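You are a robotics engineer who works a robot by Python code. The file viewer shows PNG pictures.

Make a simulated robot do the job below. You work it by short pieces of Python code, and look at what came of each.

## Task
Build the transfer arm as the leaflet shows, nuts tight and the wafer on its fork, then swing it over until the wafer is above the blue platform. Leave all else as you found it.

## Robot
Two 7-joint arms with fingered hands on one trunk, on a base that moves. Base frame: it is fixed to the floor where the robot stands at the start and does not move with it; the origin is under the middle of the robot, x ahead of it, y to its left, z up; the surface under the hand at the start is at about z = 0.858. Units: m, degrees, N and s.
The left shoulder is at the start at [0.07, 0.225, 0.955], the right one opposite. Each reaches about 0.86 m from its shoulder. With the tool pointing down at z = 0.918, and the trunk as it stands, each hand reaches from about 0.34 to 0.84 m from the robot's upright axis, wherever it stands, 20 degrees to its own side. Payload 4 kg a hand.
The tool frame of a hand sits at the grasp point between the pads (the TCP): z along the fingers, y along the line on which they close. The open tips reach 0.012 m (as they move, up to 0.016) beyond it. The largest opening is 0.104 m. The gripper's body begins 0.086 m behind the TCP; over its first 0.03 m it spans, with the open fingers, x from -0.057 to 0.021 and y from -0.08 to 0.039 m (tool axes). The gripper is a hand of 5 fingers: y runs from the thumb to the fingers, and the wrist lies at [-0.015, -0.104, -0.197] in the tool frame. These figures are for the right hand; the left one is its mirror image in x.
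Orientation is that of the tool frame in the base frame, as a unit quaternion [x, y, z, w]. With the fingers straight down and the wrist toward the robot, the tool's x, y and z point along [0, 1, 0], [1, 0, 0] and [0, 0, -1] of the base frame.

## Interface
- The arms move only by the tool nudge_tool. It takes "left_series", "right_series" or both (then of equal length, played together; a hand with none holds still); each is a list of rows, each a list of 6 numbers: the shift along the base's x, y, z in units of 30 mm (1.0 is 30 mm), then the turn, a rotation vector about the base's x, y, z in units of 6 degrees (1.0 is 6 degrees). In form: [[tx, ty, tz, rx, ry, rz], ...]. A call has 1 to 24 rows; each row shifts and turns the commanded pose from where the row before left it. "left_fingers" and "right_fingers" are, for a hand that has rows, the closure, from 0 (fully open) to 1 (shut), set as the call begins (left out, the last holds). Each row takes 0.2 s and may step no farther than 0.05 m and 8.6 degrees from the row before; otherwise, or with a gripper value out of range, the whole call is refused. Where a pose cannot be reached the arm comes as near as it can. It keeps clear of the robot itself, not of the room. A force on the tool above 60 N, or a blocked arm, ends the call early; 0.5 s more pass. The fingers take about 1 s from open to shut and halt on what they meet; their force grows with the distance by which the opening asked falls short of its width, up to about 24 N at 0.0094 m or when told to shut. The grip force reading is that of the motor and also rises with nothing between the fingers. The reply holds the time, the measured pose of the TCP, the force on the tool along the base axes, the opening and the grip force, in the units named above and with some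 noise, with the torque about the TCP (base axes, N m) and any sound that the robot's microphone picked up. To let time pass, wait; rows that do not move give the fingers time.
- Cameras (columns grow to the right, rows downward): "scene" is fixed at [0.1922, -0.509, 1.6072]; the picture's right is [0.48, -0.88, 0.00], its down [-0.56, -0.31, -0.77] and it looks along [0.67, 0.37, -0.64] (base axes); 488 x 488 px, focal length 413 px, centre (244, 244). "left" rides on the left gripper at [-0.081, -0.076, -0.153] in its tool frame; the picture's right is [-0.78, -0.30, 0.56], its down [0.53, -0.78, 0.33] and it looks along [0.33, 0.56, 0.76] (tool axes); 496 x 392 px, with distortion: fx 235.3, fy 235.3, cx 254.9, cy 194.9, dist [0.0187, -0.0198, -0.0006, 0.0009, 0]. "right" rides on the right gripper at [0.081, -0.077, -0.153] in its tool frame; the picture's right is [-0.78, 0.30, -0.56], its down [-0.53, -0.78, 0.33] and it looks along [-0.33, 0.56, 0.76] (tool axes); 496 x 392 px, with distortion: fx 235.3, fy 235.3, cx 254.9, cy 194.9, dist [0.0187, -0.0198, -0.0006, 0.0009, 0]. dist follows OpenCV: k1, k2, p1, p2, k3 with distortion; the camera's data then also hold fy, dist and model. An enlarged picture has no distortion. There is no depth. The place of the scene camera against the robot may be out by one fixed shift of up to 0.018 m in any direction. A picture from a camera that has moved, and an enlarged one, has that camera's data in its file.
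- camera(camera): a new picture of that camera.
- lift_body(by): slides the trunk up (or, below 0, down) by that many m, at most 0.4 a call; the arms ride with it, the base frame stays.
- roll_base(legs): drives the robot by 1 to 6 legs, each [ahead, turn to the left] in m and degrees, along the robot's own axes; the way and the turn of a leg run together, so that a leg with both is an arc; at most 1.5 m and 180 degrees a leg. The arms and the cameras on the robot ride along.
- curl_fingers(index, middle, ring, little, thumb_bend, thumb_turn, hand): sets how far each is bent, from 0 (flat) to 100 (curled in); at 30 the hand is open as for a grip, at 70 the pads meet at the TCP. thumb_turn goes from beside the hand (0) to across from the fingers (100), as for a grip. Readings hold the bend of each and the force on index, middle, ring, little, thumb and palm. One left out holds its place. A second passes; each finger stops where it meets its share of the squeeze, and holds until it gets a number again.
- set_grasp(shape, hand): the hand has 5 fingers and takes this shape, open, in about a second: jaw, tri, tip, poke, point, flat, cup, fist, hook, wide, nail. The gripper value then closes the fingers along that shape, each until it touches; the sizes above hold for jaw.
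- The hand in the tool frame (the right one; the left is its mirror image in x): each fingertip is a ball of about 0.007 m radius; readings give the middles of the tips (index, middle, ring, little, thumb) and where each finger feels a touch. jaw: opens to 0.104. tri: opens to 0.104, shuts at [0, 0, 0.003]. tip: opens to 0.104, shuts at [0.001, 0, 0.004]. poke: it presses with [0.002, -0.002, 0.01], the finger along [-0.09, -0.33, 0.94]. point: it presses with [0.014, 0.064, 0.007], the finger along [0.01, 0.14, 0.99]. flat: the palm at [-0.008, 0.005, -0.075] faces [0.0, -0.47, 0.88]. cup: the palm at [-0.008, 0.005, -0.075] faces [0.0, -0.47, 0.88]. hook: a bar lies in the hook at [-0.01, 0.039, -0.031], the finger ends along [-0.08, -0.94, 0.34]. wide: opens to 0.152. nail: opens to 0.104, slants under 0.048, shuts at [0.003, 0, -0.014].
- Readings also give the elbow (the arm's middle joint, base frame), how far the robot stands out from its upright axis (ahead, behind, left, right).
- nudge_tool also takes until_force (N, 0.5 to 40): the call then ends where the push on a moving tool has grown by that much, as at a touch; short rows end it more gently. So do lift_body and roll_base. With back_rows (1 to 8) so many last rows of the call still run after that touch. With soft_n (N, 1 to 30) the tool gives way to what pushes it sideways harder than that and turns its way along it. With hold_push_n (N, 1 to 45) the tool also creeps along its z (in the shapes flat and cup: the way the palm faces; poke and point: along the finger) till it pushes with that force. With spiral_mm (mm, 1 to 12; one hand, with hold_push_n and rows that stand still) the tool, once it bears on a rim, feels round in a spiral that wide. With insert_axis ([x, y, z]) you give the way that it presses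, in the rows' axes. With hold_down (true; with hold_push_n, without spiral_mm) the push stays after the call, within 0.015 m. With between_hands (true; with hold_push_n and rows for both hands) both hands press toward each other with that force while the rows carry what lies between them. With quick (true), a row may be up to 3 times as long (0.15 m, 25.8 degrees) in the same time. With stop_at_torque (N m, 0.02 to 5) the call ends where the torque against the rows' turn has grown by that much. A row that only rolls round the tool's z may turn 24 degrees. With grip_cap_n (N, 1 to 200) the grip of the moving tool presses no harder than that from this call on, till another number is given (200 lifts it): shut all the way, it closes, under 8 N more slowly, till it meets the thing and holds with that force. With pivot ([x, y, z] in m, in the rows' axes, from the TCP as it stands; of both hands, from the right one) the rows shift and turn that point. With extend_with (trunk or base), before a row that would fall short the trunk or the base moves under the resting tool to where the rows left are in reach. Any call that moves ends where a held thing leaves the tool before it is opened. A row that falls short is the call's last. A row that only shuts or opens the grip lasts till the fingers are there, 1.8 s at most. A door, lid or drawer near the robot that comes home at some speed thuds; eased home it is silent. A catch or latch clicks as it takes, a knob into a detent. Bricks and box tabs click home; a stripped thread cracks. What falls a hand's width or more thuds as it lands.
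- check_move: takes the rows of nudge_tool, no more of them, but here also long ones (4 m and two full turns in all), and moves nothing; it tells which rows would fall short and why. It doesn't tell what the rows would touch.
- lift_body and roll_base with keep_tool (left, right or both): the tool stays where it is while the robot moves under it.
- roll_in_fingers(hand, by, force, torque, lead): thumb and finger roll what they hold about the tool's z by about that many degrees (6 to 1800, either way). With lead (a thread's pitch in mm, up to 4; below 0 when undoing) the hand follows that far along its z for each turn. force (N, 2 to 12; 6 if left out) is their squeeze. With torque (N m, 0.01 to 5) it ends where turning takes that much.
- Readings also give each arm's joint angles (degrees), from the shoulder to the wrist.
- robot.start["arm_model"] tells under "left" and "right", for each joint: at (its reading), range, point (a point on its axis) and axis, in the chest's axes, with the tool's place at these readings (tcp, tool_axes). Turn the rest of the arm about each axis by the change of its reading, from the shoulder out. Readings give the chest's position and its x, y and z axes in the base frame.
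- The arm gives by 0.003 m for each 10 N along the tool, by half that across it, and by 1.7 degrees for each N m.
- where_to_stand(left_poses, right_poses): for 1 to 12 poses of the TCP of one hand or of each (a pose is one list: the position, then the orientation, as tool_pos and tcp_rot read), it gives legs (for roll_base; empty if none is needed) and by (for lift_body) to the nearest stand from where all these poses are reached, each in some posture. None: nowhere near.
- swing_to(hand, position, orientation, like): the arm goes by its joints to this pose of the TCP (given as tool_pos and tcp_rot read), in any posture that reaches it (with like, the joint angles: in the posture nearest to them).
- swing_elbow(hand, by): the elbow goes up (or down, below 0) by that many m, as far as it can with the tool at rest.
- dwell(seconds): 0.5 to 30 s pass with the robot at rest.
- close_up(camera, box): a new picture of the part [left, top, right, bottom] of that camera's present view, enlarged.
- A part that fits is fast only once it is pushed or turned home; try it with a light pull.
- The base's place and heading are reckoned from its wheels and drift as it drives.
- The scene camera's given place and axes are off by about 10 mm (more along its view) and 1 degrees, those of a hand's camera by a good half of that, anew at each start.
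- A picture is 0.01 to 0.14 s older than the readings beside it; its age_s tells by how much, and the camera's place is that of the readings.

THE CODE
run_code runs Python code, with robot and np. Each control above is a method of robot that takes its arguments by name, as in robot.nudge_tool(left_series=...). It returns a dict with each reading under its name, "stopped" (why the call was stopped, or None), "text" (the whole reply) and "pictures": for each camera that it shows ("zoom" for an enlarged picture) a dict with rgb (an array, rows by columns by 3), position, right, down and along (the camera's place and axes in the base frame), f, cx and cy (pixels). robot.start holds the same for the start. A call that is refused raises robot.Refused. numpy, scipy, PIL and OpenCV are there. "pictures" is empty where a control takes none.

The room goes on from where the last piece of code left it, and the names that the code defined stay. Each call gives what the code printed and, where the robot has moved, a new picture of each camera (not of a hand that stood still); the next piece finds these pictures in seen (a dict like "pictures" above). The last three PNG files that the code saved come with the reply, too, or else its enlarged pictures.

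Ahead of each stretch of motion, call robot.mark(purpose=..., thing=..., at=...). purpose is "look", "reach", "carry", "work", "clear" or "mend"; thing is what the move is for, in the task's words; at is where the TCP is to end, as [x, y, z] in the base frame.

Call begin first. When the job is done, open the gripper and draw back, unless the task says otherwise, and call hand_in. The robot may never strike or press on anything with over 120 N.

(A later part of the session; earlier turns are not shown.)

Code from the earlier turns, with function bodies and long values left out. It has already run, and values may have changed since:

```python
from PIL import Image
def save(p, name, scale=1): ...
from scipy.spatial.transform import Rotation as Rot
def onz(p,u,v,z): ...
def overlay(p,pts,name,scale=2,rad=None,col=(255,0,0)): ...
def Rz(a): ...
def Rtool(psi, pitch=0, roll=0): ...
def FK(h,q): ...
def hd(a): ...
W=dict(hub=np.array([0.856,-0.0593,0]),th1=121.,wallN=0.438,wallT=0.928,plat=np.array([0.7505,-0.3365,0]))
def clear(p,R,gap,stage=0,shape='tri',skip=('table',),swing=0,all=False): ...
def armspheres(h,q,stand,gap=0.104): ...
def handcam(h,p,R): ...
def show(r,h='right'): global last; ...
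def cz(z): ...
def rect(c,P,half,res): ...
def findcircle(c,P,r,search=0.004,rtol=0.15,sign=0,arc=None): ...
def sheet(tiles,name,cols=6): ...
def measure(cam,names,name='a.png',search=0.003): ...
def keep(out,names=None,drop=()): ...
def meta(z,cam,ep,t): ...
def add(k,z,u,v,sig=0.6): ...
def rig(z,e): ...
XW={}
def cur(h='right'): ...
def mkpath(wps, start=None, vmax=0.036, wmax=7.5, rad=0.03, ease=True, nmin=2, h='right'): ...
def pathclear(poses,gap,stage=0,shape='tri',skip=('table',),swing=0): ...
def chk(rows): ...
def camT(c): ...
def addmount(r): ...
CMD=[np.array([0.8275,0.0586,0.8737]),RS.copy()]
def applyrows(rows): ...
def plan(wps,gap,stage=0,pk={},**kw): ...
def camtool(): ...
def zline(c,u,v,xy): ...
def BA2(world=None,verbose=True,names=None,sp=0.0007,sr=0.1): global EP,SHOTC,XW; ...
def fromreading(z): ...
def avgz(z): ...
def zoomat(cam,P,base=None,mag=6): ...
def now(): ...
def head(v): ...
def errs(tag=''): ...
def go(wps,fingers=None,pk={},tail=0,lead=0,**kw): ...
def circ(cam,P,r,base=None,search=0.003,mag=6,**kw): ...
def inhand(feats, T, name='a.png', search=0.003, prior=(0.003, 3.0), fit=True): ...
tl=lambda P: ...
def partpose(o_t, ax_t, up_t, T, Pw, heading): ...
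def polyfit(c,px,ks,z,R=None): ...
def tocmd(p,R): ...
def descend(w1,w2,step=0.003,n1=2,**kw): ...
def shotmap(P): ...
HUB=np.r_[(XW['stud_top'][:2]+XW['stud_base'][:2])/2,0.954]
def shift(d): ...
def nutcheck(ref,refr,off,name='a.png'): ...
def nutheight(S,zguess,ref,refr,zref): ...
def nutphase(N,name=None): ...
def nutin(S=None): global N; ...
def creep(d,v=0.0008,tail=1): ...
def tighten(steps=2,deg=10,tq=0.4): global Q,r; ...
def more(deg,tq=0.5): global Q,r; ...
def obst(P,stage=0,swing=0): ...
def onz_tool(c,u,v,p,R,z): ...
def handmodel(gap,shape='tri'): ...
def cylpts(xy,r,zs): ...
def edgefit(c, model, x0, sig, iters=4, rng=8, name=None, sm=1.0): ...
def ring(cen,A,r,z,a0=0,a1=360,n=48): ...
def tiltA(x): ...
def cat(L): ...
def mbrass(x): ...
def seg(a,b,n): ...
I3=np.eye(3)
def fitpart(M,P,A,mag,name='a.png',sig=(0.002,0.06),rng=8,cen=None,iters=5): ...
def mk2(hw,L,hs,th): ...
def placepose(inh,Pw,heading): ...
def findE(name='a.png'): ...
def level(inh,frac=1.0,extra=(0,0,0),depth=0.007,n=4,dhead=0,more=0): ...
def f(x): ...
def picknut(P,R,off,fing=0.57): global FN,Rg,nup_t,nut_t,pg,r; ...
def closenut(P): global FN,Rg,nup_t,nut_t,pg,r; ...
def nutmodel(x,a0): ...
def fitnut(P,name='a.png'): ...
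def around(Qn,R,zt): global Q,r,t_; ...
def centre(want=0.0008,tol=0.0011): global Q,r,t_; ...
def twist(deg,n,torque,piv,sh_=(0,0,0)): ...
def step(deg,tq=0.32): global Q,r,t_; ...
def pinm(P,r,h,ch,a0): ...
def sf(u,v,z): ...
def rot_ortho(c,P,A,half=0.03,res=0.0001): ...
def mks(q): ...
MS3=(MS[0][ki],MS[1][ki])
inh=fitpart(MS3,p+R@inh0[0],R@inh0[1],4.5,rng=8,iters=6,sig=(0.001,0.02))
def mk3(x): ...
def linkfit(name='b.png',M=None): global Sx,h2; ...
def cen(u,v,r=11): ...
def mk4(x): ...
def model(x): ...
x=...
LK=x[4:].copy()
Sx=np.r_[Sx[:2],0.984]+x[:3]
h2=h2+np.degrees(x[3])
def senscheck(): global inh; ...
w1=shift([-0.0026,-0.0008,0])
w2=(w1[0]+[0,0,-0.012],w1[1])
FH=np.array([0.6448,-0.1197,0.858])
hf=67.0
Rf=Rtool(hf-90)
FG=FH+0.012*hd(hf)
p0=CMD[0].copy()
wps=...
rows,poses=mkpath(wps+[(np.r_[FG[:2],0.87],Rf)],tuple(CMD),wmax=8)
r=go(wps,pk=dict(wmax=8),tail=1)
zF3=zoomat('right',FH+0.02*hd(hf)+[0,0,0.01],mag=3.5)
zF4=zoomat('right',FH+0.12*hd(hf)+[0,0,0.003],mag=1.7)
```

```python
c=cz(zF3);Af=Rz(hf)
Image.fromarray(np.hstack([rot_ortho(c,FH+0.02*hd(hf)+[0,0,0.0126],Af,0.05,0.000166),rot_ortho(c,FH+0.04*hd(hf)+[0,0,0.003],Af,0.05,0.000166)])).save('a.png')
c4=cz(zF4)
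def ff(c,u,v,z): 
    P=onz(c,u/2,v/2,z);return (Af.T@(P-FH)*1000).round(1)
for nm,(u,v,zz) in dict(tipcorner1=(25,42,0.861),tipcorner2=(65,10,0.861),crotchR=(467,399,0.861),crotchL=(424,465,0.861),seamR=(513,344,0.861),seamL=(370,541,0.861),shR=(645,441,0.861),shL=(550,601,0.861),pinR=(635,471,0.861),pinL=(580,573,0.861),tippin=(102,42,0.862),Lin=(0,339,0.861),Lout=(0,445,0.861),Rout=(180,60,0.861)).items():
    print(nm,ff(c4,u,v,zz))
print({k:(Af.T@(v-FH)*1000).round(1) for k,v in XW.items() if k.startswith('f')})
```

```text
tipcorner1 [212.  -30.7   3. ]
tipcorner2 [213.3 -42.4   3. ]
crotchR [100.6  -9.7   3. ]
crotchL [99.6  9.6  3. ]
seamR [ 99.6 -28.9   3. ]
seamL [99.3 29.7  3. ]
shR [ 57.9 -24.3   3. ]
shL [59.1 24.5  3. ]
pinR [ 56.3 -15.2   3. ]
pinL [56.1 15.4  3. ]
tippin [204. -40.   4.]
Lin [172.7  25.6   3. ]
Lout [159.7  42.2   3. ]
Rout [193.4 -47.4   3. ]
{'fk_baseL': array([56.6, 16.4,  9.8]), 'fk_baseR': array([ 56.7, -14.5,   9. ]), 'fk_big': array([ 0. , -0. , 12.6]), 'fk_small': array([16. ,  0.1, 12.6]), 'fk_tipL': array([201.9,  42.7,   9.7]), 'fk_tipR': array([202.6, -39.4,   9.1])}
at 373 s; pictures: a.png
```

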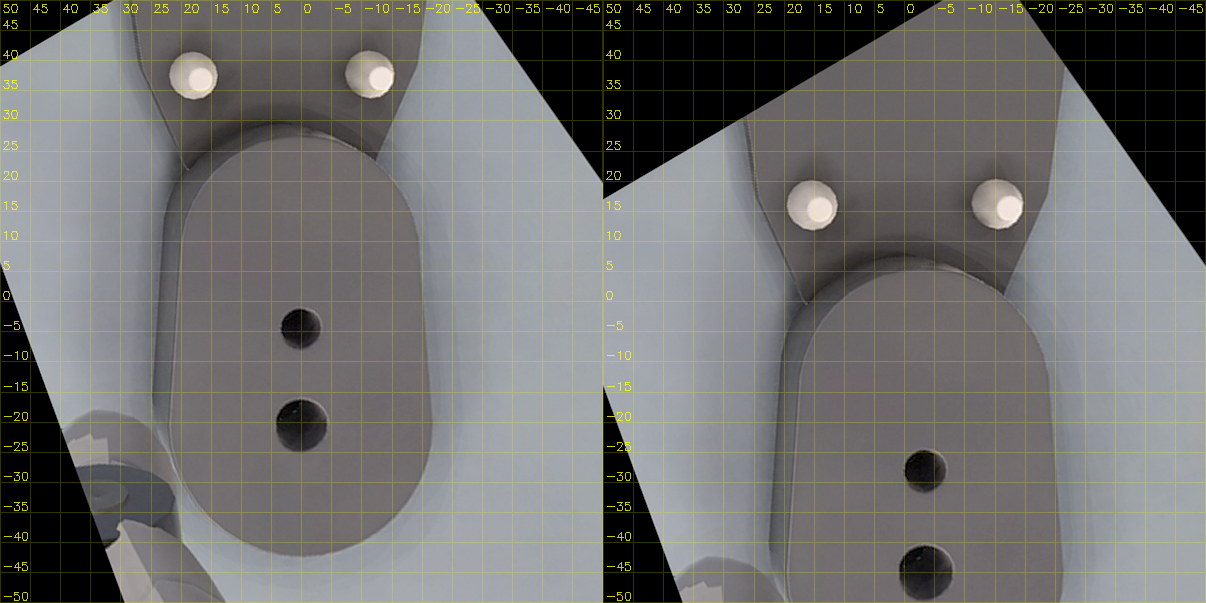

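```python
def mkf(q):
    r0,r1,L,rb,rs,px,py,pz,bz,sy,cy=q;h=0.0124
    a=np.degrees(np.arcsin((r0-r1)/L));ca,sa=np.cos(np.radians(a)),np.sin(np.radians(a))
    Lh=[ring(np.zeros(3),I3,r0,h,100,265,30),ring(np.array([L,0,0]),I3,r1,h,-80,-30,10),seg([r0*sa,-r0*ca,h],[L+r1*sa,-r1*ca,h],10),
        ring(np.zeros(3),I3,rb,h,n=28),ring(np.array([0.016,0,0]),I3,rs,h,n=24)]
    for s in (1,-1):
        Lh+=[ring(np.array([px,s*py,0]),I3,0.0021,pz,n=14),ring(np.array([px,s*py,0]),I3,0.0041,bz,0,180,n=10)]
    Lh+=[seg([0.060,-sy,bz],[0.075,-sy-0.015*0.135,bz],8)]
    return cat(Lh)
q0=np.array([0.022,0.020,0.028,0.0043,0.0033,0.0563,0.0153,0.0095,0.003,0.0246,0.0097])
def model(x):
    B=Rz(hf+np.degrees(x[2]));M=mkf(x[3:]);return FH+[x[0],x[1],0]+M[0]@B.T,M[1]@B.T
x,sd,e=edgefit(c,model,np.r_[0,0,0,q0],[.001,.001,0.02]+[.0005]*7+[.001,.001,.0005,.0005],iters=6,rng=7,name='a.png');print((x[:2]*1000).round(2),np.degrees(x[2]),(x[3:]*1000).round(2),e)
MF=mkf(x[3:]);QF=x[3:].copy();FH2=FH+[x[0],x[1],0];hf2=hf+np.degrees(x[2])
overlay(c4,model(x)[0][::2],'b.png')
```

```text
[-0.22 -0.56] 0.4188749890713917 [21.76 19.86 28.27  4.22  3.24 56.91 15.23  9.12  4.16 23.92  9.7 ] 0.23674813177965925
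at 373 s; pictures: a.png, b.png
```

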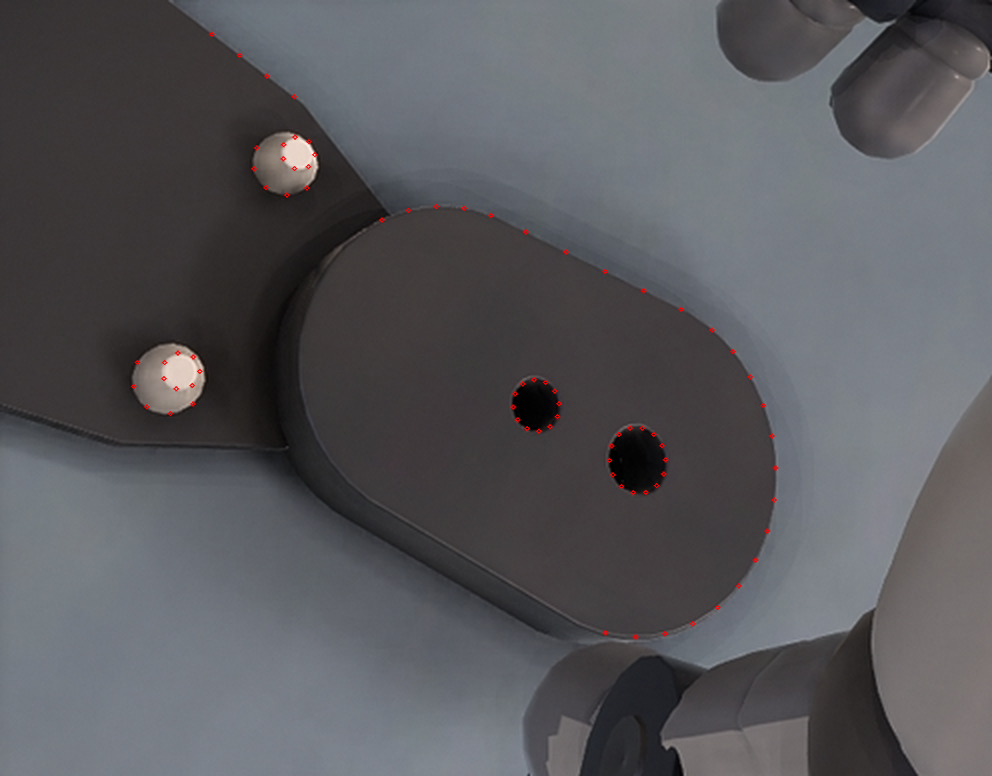

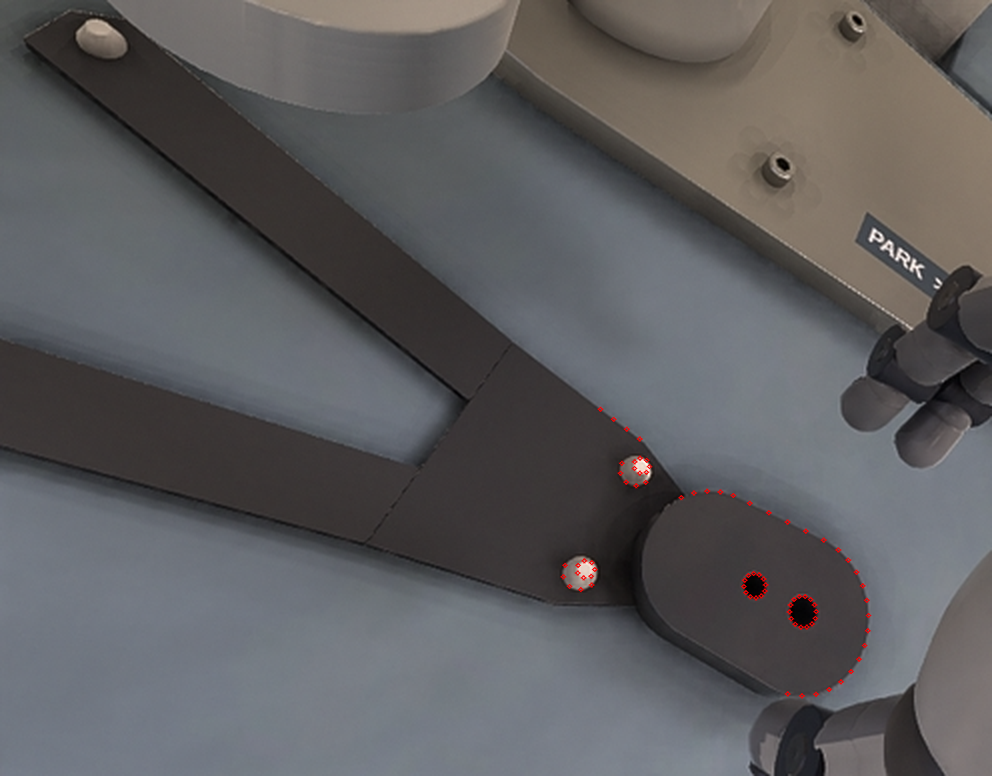

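```python
Rf=Rtool(hf2+2-90);Af=Rz(hf2)
tg=np.r_[(FH2+0.018*hd(hf2))[:2],0.8698]+Rf@[0,0.0013,0]
w=tocmd(tg,Rf);w=(np.r_[w[0][:2],0.8695],w[1])
r=go([(w[0]+[0,0,0.02],w[1]),w],pk=dict(vmax=0.014),until_force=4)
inh=fitpart(MF,FH2,Af,3.0);print(inh[0],head(inh[1][:,0]))
```

```text
t 375.8 stopped None
  tool_pos [0.6525, -0.1038, 0.8691];  tcp_rot [0.821, 0.571, 0.002, 0.001];  contact_force [0.9, 0.9, 2.3];  moment [0.0, -0.08, 0.01];  finger_gap 0.0662;  grasp_force 0.0;  finger forces [0.9, 0.8, 0.0, 0.0, 0.4, 0.1];  joint angles [63.1, 28.0, -106.3, 103.1, 22.2, -82.0, 113.9];  elbow [0.5026, -0.3645, 1.1854];
  > right joints allow a turn about the tool's z of: [90.0, -90.0]
  now [ 0.6527 -0.1035  0.8694] now-cmd mm [ 0.3  1.3 -0.1] deg [ 0.13 -0.12 -0.05]
part at [ 0.6453 -0.12    0.8571] heading 67.32 up [0.11 0.02] sd [0.09 0.13 0.16] [0.22 0.19 0.1 ] err 0.24
[-0.0181 -0.0012  0.0123] 2.3219104225919525
at 376 s; pictures: scene, right, a.png
```

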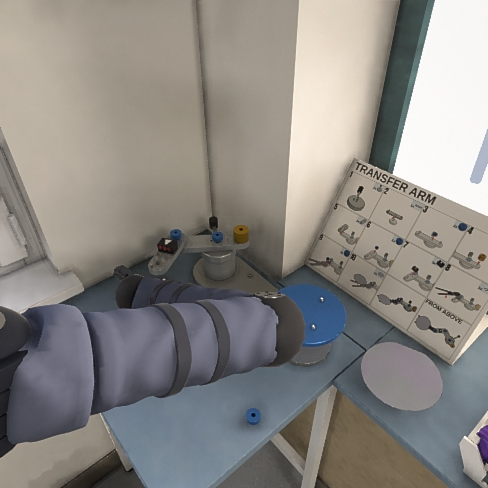

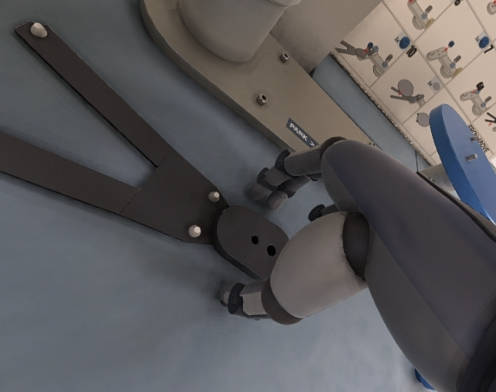

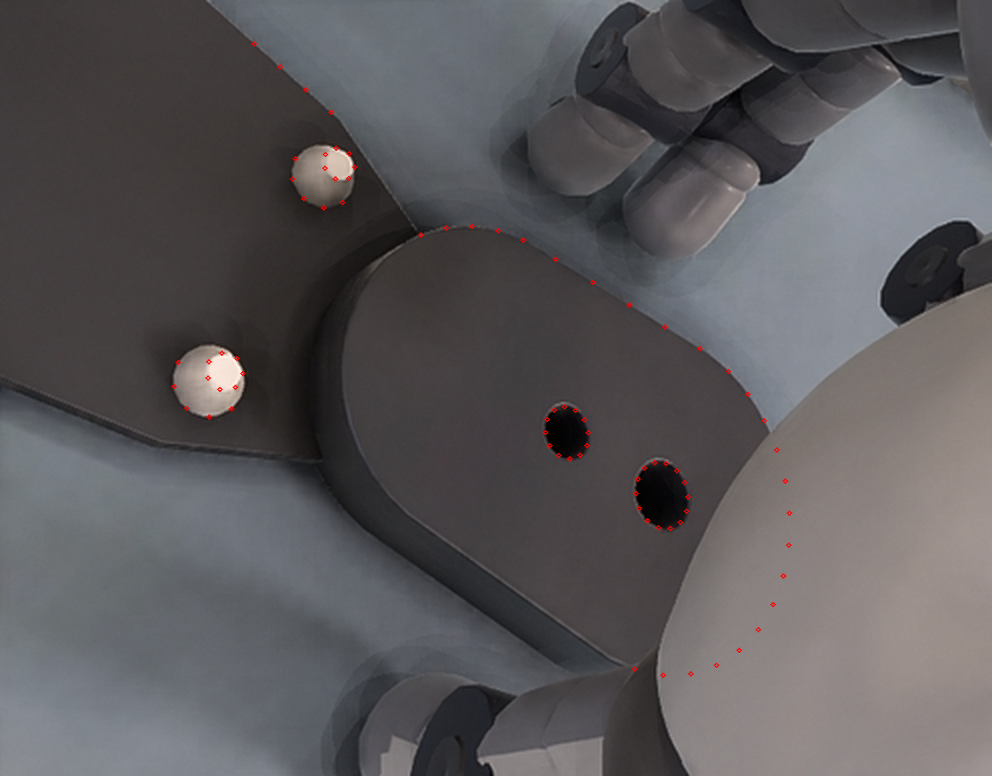

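```python
p,R=now();Pf=p+R@inh[0];Afn=R@inh[1]
zt=zoomat('right',Pf+Afn@[0.202,-0.0405,0.006],mag=6);ct=cz(zt)
def model(x):
    M=cat([ring(np.array([x[0],x[1],0]),I3,0.0021,QF[7],n=20),ring(np.array([x[0],x[1],0]),I3,0.0041,QF[8],60,240,n=16)]);return Pf+M[0]@Afn.T,M[1]@Afn.T
Q,_,_=findcircle(ct,Pf+Afn@[0.202,-0.0405,QF[7]],0.0021,0.004,sign=-1);q=Afn.T@(Q-Pf);print(q)
x,sd,e=edgefit(ct,model,q[:2],[.002,.002],iters=4,rng=7,name='b.png');print(x,e);TIPR=np.r_[x,QF[7]]
rows=[[0,0,0.0004/0.03,0,0,0]]*2+[[0]*6]*6
r=robot.nudge_tool(right_series=rows,right_fingers=1.0,grip_cap_n=200);show(r);applyrows(rows);errs();print(r['right_fingertips'],r['right_touch'])
ki=~((MF[0][:,0]<-0.004)&(np.hypot(MF[0][:,0],MF[0][:,1])>0.01))&~((MF[0][:,1]>0.015)&(MF[0][:,0]<0.01));MF2=(MF[0][ki],MF[1][ki])
inh=fitpart(MF2,Pf,Afn,3.0,rng=12,iters=6);print(inh[0],head(inh[1][:,0]))
```

```text
[ 0.2039 -0.0415  0.0091]
[ 0.204  -0.0415] 0.37988788995364287
t 377.9 stopped None
  tool_pos [0.6524, -0.1042, 0.8693];  tcp_rot [0.821, 0.571, 0.001, 0.0];  contact_force [0.8, 0.3, 0.3];  moment [0.03, 0.03, 0.03];  finger_gap 0.033;  grasp_force 24.2;  finger forces [12.0, 11.5, 0.0, 0.1, 22.8, 0.0];  joint angles [63.1, 28.1, -106.2, 103.2, 22.4, -82.0, 113.8];  elbow [0.5026, -0.3645, 1.1854];
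  > right joints allow a turn about the tool's z of: [90.0, -90.0]
  now [ 0.6524 -0.1038  0.8696] now-cmd mm [ 0.   1.  -0.7] deg [ 0.14  0.03 -0.04]
[[0.0091, 0.0233, 0.0041], [-0.0078, 0.0236, 0.0028], [-0.0236, -0.0071, -0.0615], [-0.0363, -0.0066, -0.066], [-0.0006, -0.027, 0.0031]] [[0.0095, 0.018, 0.0041], [-0.0072, 0.0184, 0.003], None, None, [-0.0005, -0.0226, 0.0035]]
part at [ 0.6447 -0.1199  0.8572] heading 67.39 up [0.19 0.06] sd [0.1  0.16 0.18] [0.3  0.21 0.11] err 0.26
[-0.0178 -0.0017  0.0124] 2.261210866435042
at 378 s; pictures: scene, right, b.png, a.png
```

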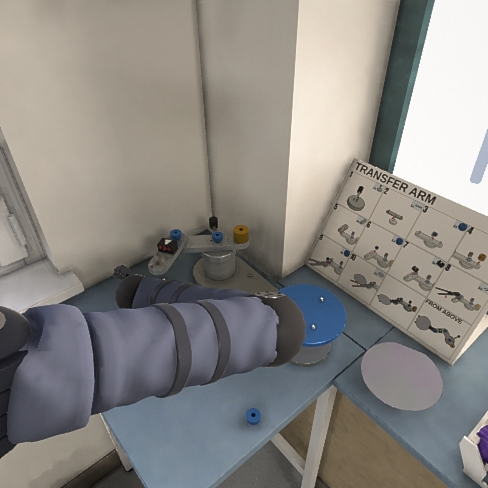

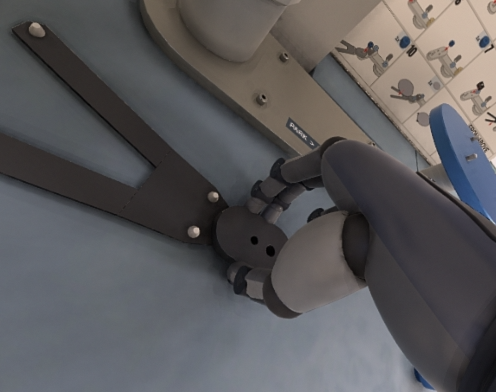

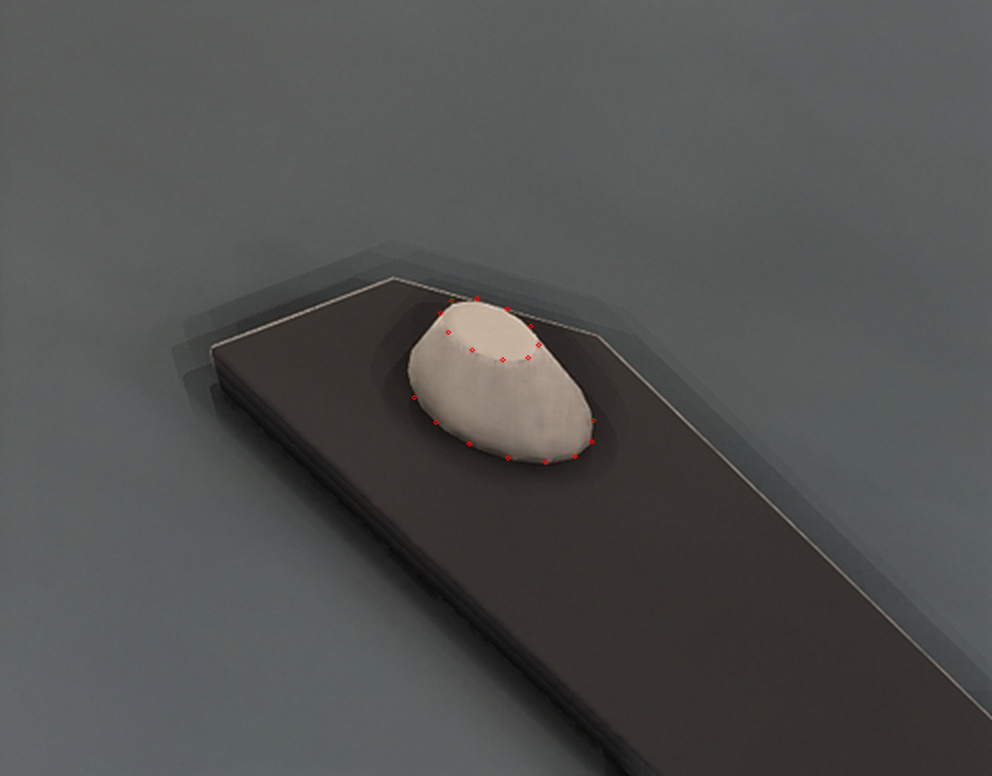

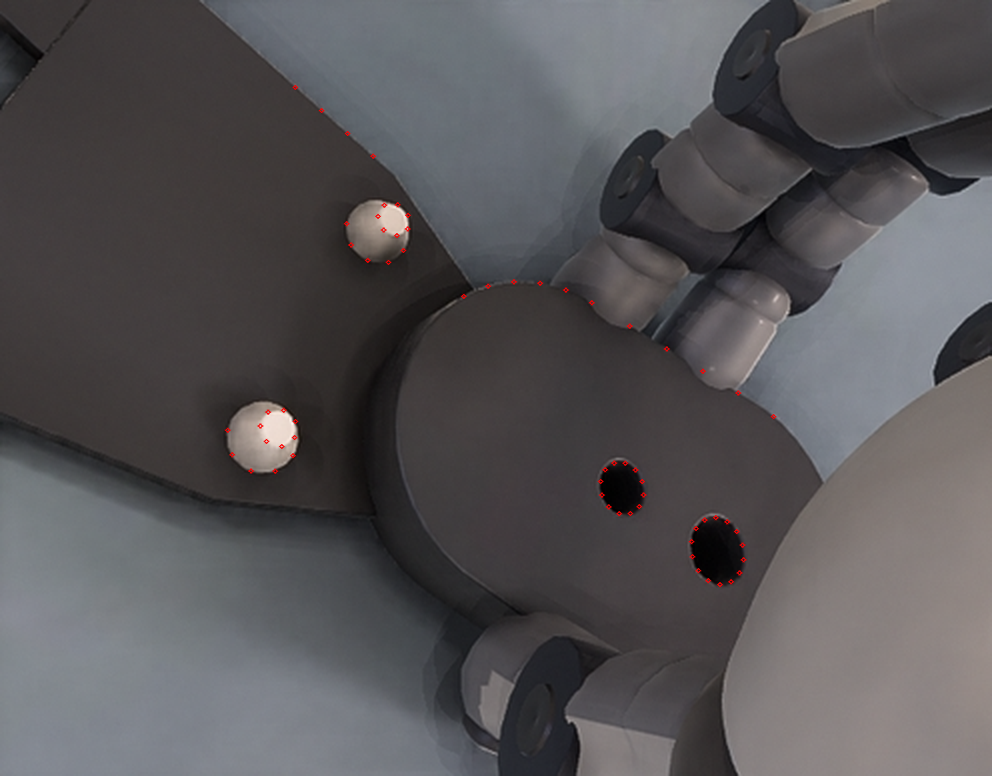

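```python
inhF0=inh
pp,Rp=placepose(inh,np.r_[Sx[:2],0.984],156.3);print(pp,head(Rp[:,1]))
robot.mark(purpose='carry',thing='fork',at=pp.round(4).tolist())
r=go([(CMD[0]+[0,0,0.018],CMD[1]),(CMD[0]+[0,0,0.04],Rz(6)@CMD[1])],pk=dict(vmax=0.012,wmax=3))
def forkfit(name='a.png',M=None):
    global inh
    p,R=now();P=p+R@inh[0];A=R@inh[1]
    inh=fitpart(MF2 if M is None else M,P,A,3.0,rng=12,iters=6,name=name);print('in hand',inh[0],np.degrees(Rot.from_matrix(inhF0[1].T@inh[1]).as_rotvec()).round(2))
forkfit()
```

```text
[0.6875 0.011  0.9965] 68.561207708119
t 379.3 stopped None
  tool_pos [0.6525, -0.1046, 0.9071];  tcp_rot [0.792, 0.61, 0.001, 0.003];  contact_force [-0.2, 0.4, -1.0];  moment [-0.06, 0.01, -0.02];  finger_gap 0.0326;  grasp_force 24.0;  finger forces [11.2, 11.5, 0.0, 0.1, 22.6, 0.0];  joint angles [67.7, 31.1, -106.1, 109.6, 24.4, -81.8, 109.0];  elbow [0.5046, -0.3806, 1.2103];
  > right joints allow a turn about the tool's z of: [90.0, -80.0]
  now [ 0.6526 -0.1041  0.9078] now-cmd mm [ 0.2  0.6 -2.5] deg [-0.11 -0.25 -0.39]
part at [ 0.6462 -0.1217  0.8964] heading 72.98 up [0.66 4.08] sd [0.11 0.12 0.18] [0.29 0.24 0.12] err 0.27
in hand [-0.0186 -0.0018  0.0114] [-0.36  3.81 -0.03]
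at 379 s; pictures: scene, right, a.png
```

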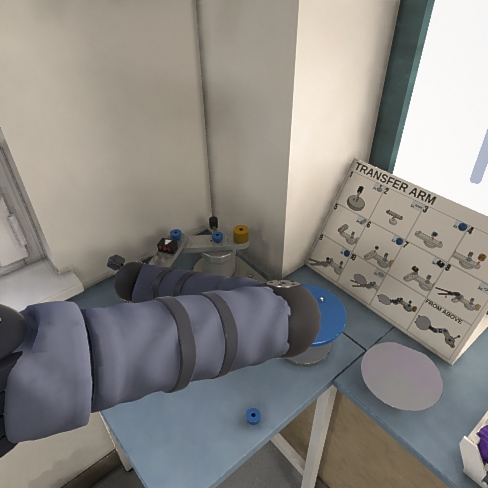

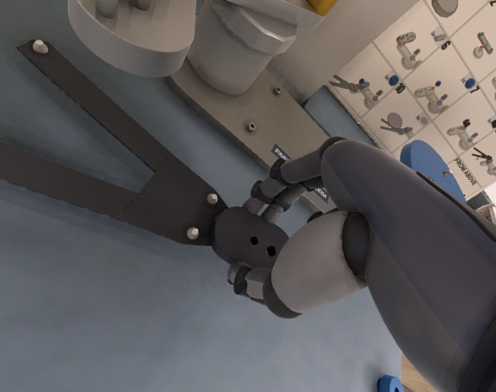

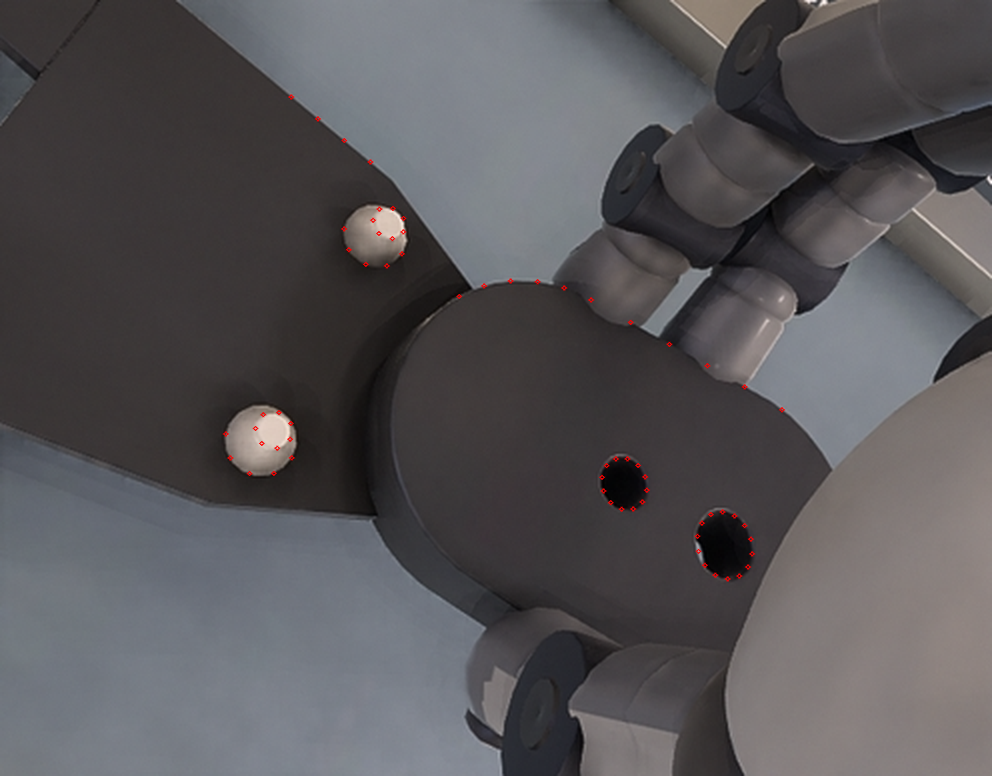

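```python
def forkpts():
    L=[[-0.022,0,0],[0,0.022,0],[0,-0.022,0],[-0.016,0.016,0],[-0.016,-0.016,0],[0,0,0],[0.03,0,0],[0.06,0,0],[0.09,0,0]]
    for x in np.linspace(0.058,0.213,9):
        yo=0.0245+(x-0.058)*0.17
        L+=[[x,yo,0],[x,-yo,0],[x,yo-0.02,0],[x,0.02-yo,0]]
    L=np.array(L);return np.r_[L,L+[0,0,0.012]]
FP=forkpts()
def forkclear(poses,inh):
    out=[]
    for p,R in poses:
        P=p+(inh[0]+FP@inh[1].T)@R.T;D={k:float(d.min()) for k,d in obst(P,6).items()};k=min(D,key=D.get);out.append((round(D[k],3),k))
    return out
W['th1']=122.9
pp,Rp=placepose(inh,np.r_[Sx[:2],0.984],156.3);print(pp,head(Rp[:,1]))
def fp(x,y,z,h): return placepose(inh,[x,y,z],h)
wps=[fp(0.648,-0.115,0.915,108),fp(0.66,-0.085,1.03,132),fp(Sx[0]-0.003,Sx[1]-0.008,1.045,155),fp(Sx[0],Sx[1],1.016,156.3)]
rows,poses=mkpath(wps,tuple(CMD),wmax=6,vmax=0.028);print(forkclear(poses,inh));plan(wps,0.04,6,pk=dict(wmax=6,vmax=0.028))
```

```text
[0.6876 0.0112 0.9967] 68.58964290397243
[(0.028, 'table'), (0.033, 'table'), (0.038, 'table'), (0.044, 'table'), (0.048, 'link2'), (0.044, 'link2'), (0.042, 'link2'), (0.041, 'link2'), (0.043, 'link2'), (0.048, 'link2'), (0.056, 'link2'), (0.055, 'link2'), (0.039, 'link2'), (0.033, 'link2'), (0.03, 'link2'), (0.017, 'link2'), (0.008, 'link2')]
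(0.0232, 'link2', 16, 17) every row is in reach
 17
at 379 s; pictures: scene
```

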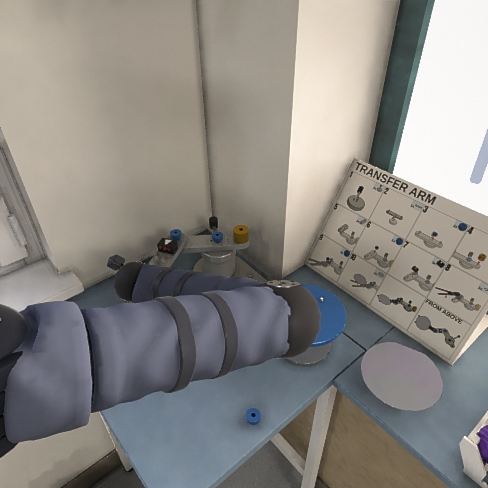

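```python
Sx=np.array([0.7029,0.0034,0.984])
wps[-1]=fp(Sx[0],Sx[1],1.016,156.3)
r=go(wps,pk=dict(wmax=6,vmax=0.028),tail=1)
forkfit()
z=zoomat('right',Sx+[0,0,0.005],mag=3);c=cz(z)
B=Rz(h2);overlay(c,np.r_[Sx+ring(np.zeros(3),I3,0.0219,0,-90,90,30)[0]@B.T,Sx+seg([-0.04,0.0224,0],[0,0.0219,0],10)[0]@B.T,Sx+ring(np.zeros(3),I3,0.0039,0,n=16)[0]@B.T,Sx+ring(np.zeros(3),I3,0.0029,0.0222,n=16)[0]@B.T],'b.png')
```

```text
t 383.1 stopped None
  tool_pos [0.6892, 0.0128, 1.0295];  tcp_rot [0.188, 0.982, 0.004, -0.034];  contact_force [0.5, 0.1, -1.9];  moment [-0.01, -0.04, 0.03];  finger_gap 0.0325;  grasp_force 24.4;  finger forces [11.1, 11.5, 0.1, 0.0, 22.5, 0.0];  joint angles [94.1, 25.3, -113.6, 93.4, 100.5, -31.4, -5.8];  elbow [0.544, -0.3527, 1.3412];
  > right joints allow a turn about the tool's z of: [0.0, -150.0]
  now [0.6893 0.0119 1.0301] now-cmd mm [2.2 0.3 1.4] deg [-0.26 -0.06 -0.22]
part at [0.7055 0.0034 1.0176] heading 156.20 up [-1.41  0.88] sd [0.13 0.11 0.19] [0.24 0.34 0.13] err 0.28
in hand [-0.019  -0.0018  0.0112] [-0.33  5.29  0.08]
at 383 s; pictures: scene, right, a.png, b.png
```

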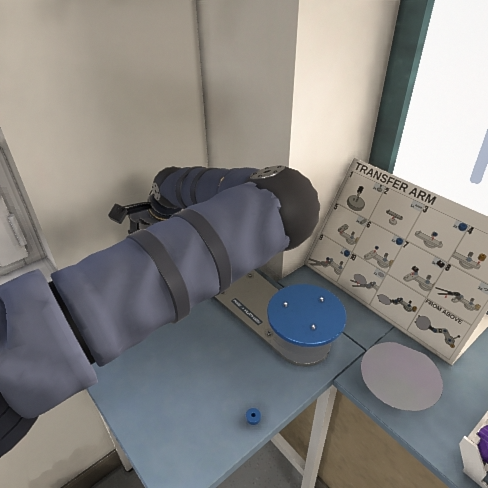

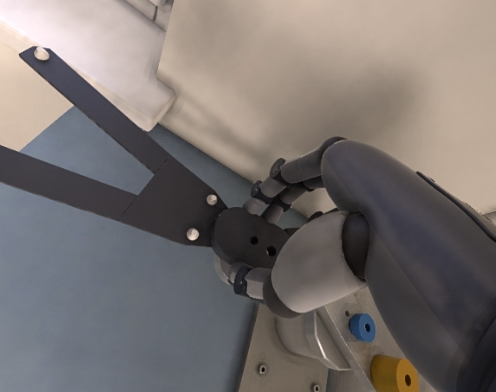

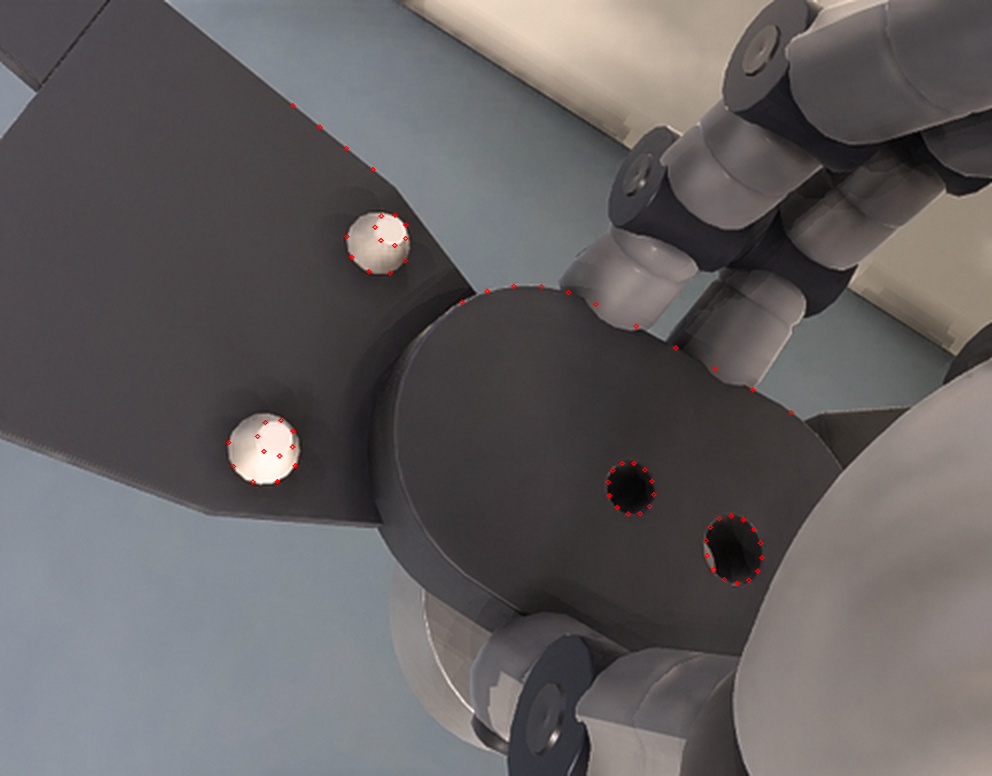

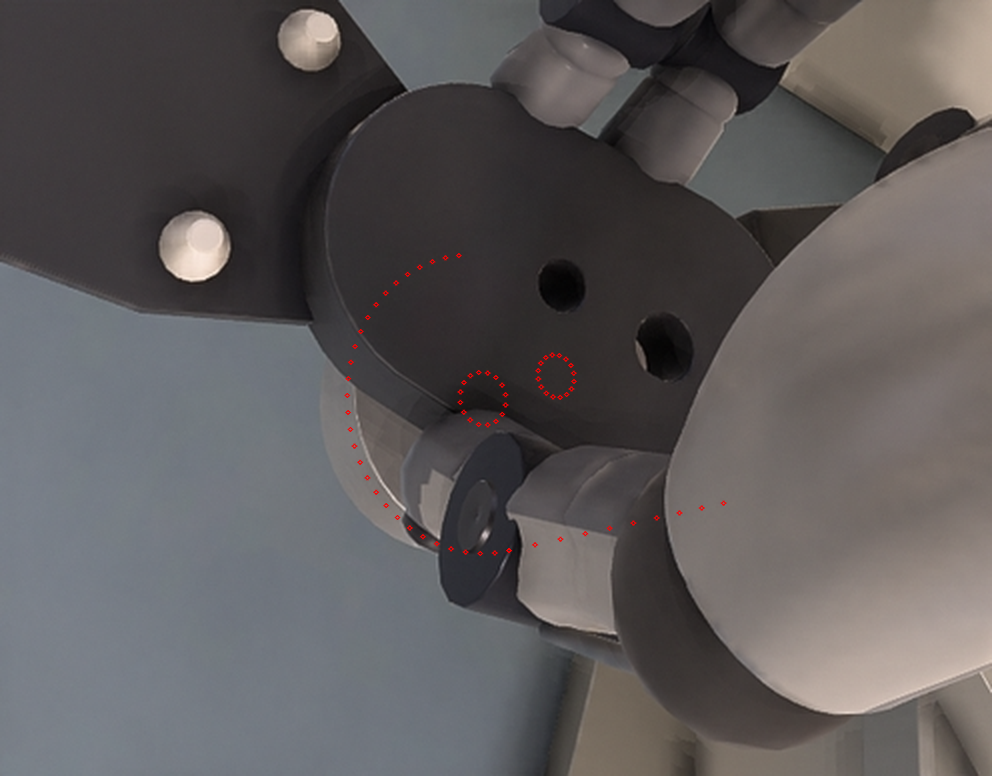

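```python
print([(j['range']) for j in robot.start['arm_model']['right']['joints']] if 'joints' in robot.start['arm_model']['right'] else robot.start['arm_model']['right'])
def arcfit(name='b.png',a=(-12,24),b=(-5,52),mag=6,prior=0.0012):
    z=zoomat('right',Sx+Rz(h2)@[0.02,0.008,-0.004],mag=mag);c=cz(z)
    M=cat([ring(np.zeros(3),I3,0.0219,-0.0002,a[0],a[1],24),ring(np.zeros(3),I3,0.0217,-0.0136,b[0],b[1],30)]);B=Rz(h2)
    x,sd,e=edgefit(c,lambda x:(Sx+x+M[0]@B.T,M[1]@B.T),[0,0,0],[prior,prior,0.0005],iters=6,rng=12,name=name);print('arc off mm',(x*1000).round(2),(sd*1000).round(2),e);return Sx+x,c
_,c=arcfit()
for u,v in [(355,390),(370,470),(402,508)]:
    P=onz(cz(z),u/2,v/2,0.984)-Sx;print(np.linalg.norm(P[:2]),(head(P)-h2)%360)
for u,v in [(325,375),(340,480),(418,546)]:
    P=onz(cz(z),u/2,v/2,0.9704)-Sx;print(np.linalg.norm(P[:2]),(head(P)-h2)%360)
for nm,P,rr,sg in [('hubnut',np.r_[HUB[:2],0.9876],0.00425,1),('brass',np.array([0.886,-0.1095,0.9995]),0.005,1)]:
    Q,r_,vis,_,_=circ('right',P,rr,sign=sg,rtol=0.25);print(nm,Q,r_,((Q-P)*1000).round(1))
```

```text
{'at': [107.44, 42.89, -52.98, 100.91, 79.31, -115.17, 51.07], 'range': [[-66.0, 170.0], [-23.0, 147.0], [-147.0, 147.0], [2.0, 144.0], [-164.0, 164.0], [-115.0, 115.0], [-172.0, 172.0]], 'point': [[0.0698, -0.155, 0.0001], [0.0698, -0.225, 0.0001], [0.139, -0.2923, 0.0218], [0.3072, -0.4378, 0.0874], [0.342, -0.3792, 0.1622], [0.384, -0.231, 0.306], [0.4171, -0.231, 0.2621]], 'axis': [[0.0, -1.0, 0.0001], [0.2999, 0.0, -0.954], [0.699, -0.6805, 0.2198], [-0.6304, -0.4412, 0.6388], [0.1993, 0.7032, 0.6824], [0.6203, -0.6297, 0.4677], [0.6018, -0.0003, -0.7986]], 'slides': [False, False, False, False, False, False, False], 'tcp': [0.4885, -0.216, 0.1088], 'tool_axes': [[0.0015, 1.0, 0.0008], [1.0, -0.0015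, 0.0], [0.0, 0.0008, -1.0]]}
arc off mm [-5.6  -0.84 16.83] [0.72 0.15 1.69] 0.23677652229360097
0.02074176069292185 348.4998755862465
0.02103966940709432 19.822253618488844
0.020483038200315665 39.56958139492724
0.020680767569452134 336.77288388455935
0.02031510936198274 21.40244407147668
0.020572089160548403 67.24747304670109
hubnut [ 0.855  -0.0602  0.9876] 0.0042172041212785285 [0.4 0.  0. ]
brass [ 0.8879 -0.1098  0.9995] 0.005137250578236069 [ 1.9 -0.3  0. ]
at 383 s; pictures: b.png
```

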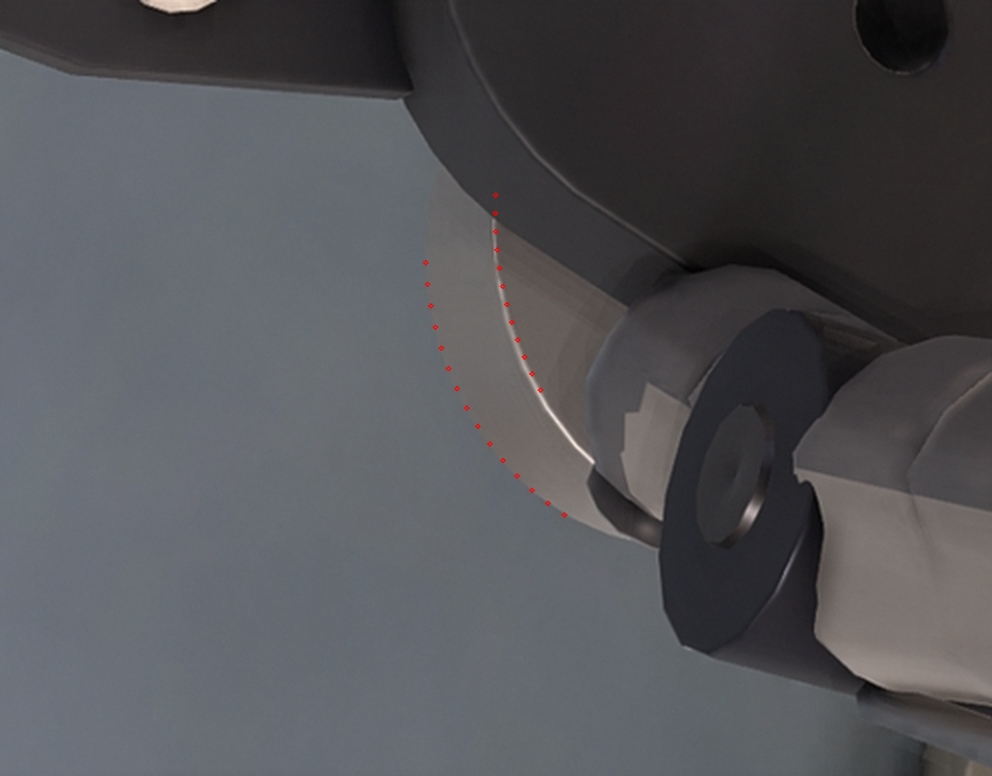

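```python
def arcfit(name='b.png',a=(-6,38),b=(-15,66),mag=6,prior=0.002):
    z=zoomat('right',Sx+Rz(h2)@[0.02,0.008,-0.004],mag=mag);c=cz(z)
    M=cat([ring(np.zeros(3),I3,0.0216,-0.0001,a[0],a[1],24),ring(np.zeros(3),I3,0.0217,-0.0136,b[0],b[1],40)]);B=Rz(h2)
    x,sd,e=edgefit(c,lambda x:(Sx+np.r_[x,0]+M[0]@B.T,M[1]@B.T),[0.001,0.0003],[prior,prior],iters=6,rng=12,name=name);print('arc off mm',(x*1000).round(2),(sd*1000).round(2),e);return Sx+np.r_[x,0],c
for i in range(3): S_,c=arcfit()
for i in range(2): forkfit()
```

```text
arc off mm [1.13 0.73] [0.05 0.05] 0.38302612527043345
arc off mm [1.13 0.73] [0.04 0.05] 0.35481214608821515
arc off mm [1.15 0.72] [0.05 0.05] 0.4028822670497169
part at [0.7055 0.0035 1.0176] heading 156.22 up [-1.35  0.9 ] sd [0.13 0.11 0.19] [0.23 0.35 0.14] err 0.28
in hand [-0.019  -0.0018  0.0113] [-0.29  5.25  0.09]
part at [0.7055 0.0035 1.0176] heading 156.22 up [-1.34  0.9 ] sd [0.14 0.11 0.19] [0.24 0.36 0.14] err 0.31
in hand [-0.019  -0.0018  0.0112] [-0.28  5.24  0.1 ]
at 383 s; pictures: b.png, a.png
```

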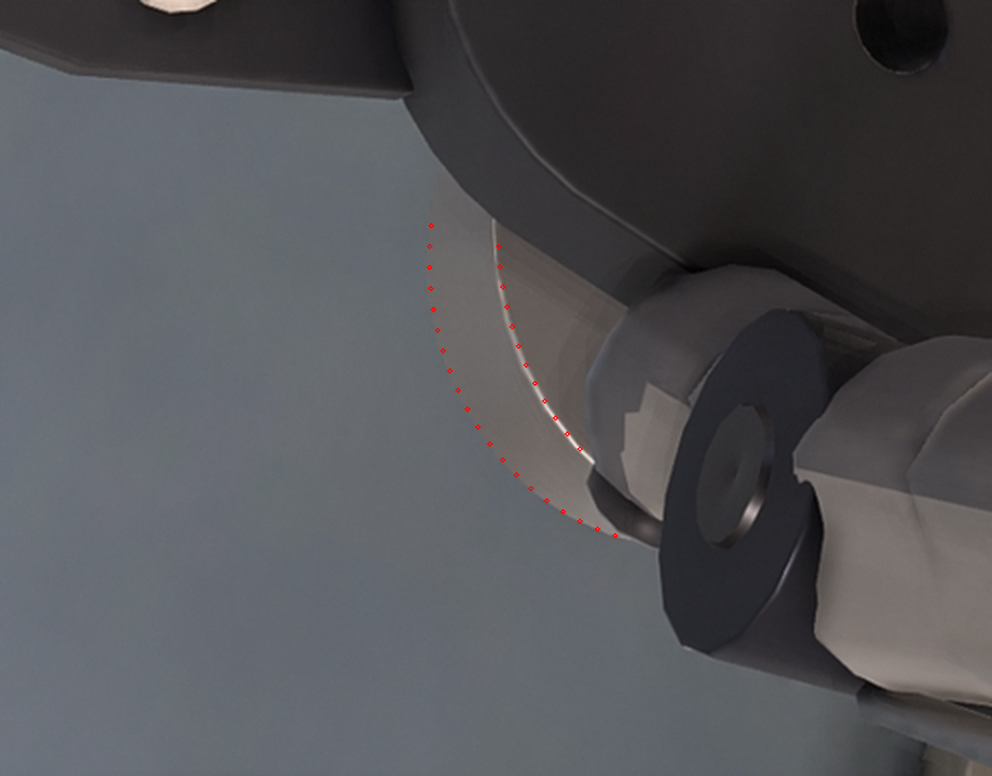

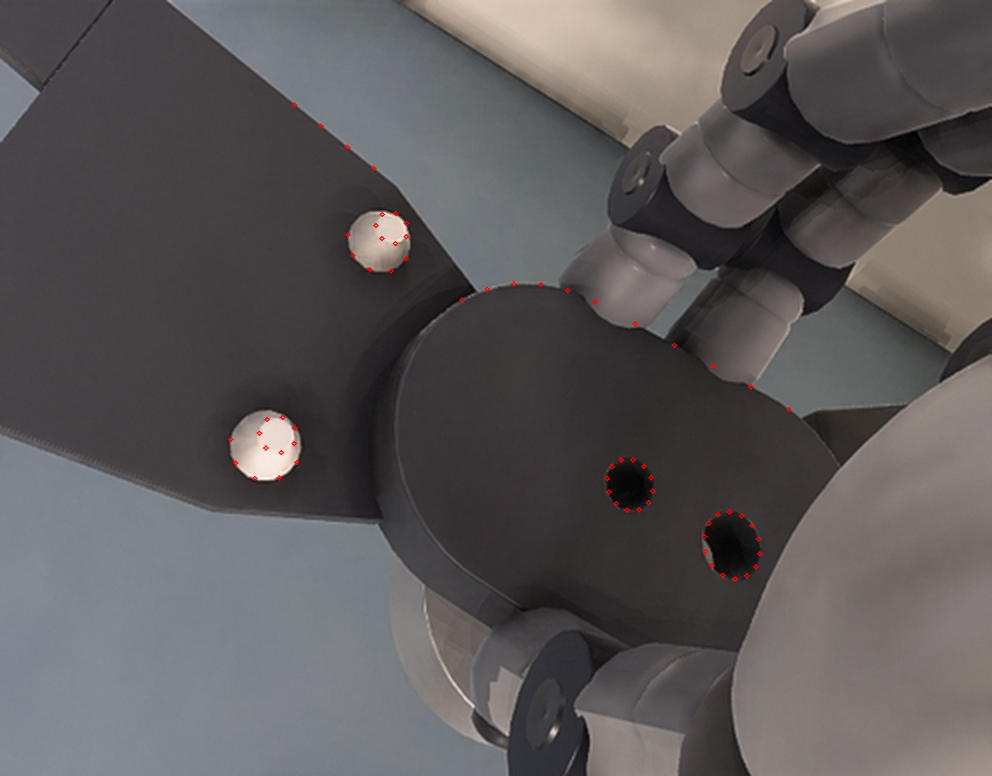

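```python
ST=np.array([0.7038,0.0040,0.984])
pp,Rp=placepose(inh,np.r_[ST[:2],1.0085],156.3)
w=tocmd(pp,Rp);w=(w[0]+[0.0008,0,0.0005],w[1])
r=go([w],pk=dict(vmax=0.0025,wmax=0.6,ease=False),tail=1,until_force=3)
forkfit();S_,c=arcfit(a=(10,38),b=(5,66))
p,R=now();print('need',((S_-(p+R@inh[0]))*1000).round(2))
```

```text
t 384.5 stopped None
  tool_pos [0.6868, 0.011, 1.0184];  tcp_rot [0.187, 0.981, 0.01, -0.048];  contact_force [-0.1, 0.1, -1.1];  moment [-0.02, -0.04, -0.03];  finger_gap 0.0325;  grasp_force 24.3;  finger forces [11.1, 11.4, 0.1, 0.0, 22.5, 0.1];  joint angles [91.7, 25.7, -112.4, 92.1, 102.5, -31.8, -8.7];  elbow [0.5439, -0.3531, 1.3274];
  > right joints allow a turn about the tool's z of: [0.0, -140.0]
  now [0.6872 0.011  1.0191] now-cmd mm [ 0.8 -0.9 -1.5] deg [-0.16  0.13 -0.3 ]
part at [0.7031 0.0028 1.006 ] heading 156.31 up [ 0.21 -0.24] sd [0.13 0.12 0.2 ] [0.24 0.34 0.13] err 0.27
in hand [-0.019  -0.0018  0.0113] [-0.4   5.17  0.19]
arc off mm [ 0.6  -0.71] [0.08 0.06] 0.39745154802726684
need [  0.4   -0.12 -22.04]
at 384 s; pictures: scene, right, a.png, b.png
```

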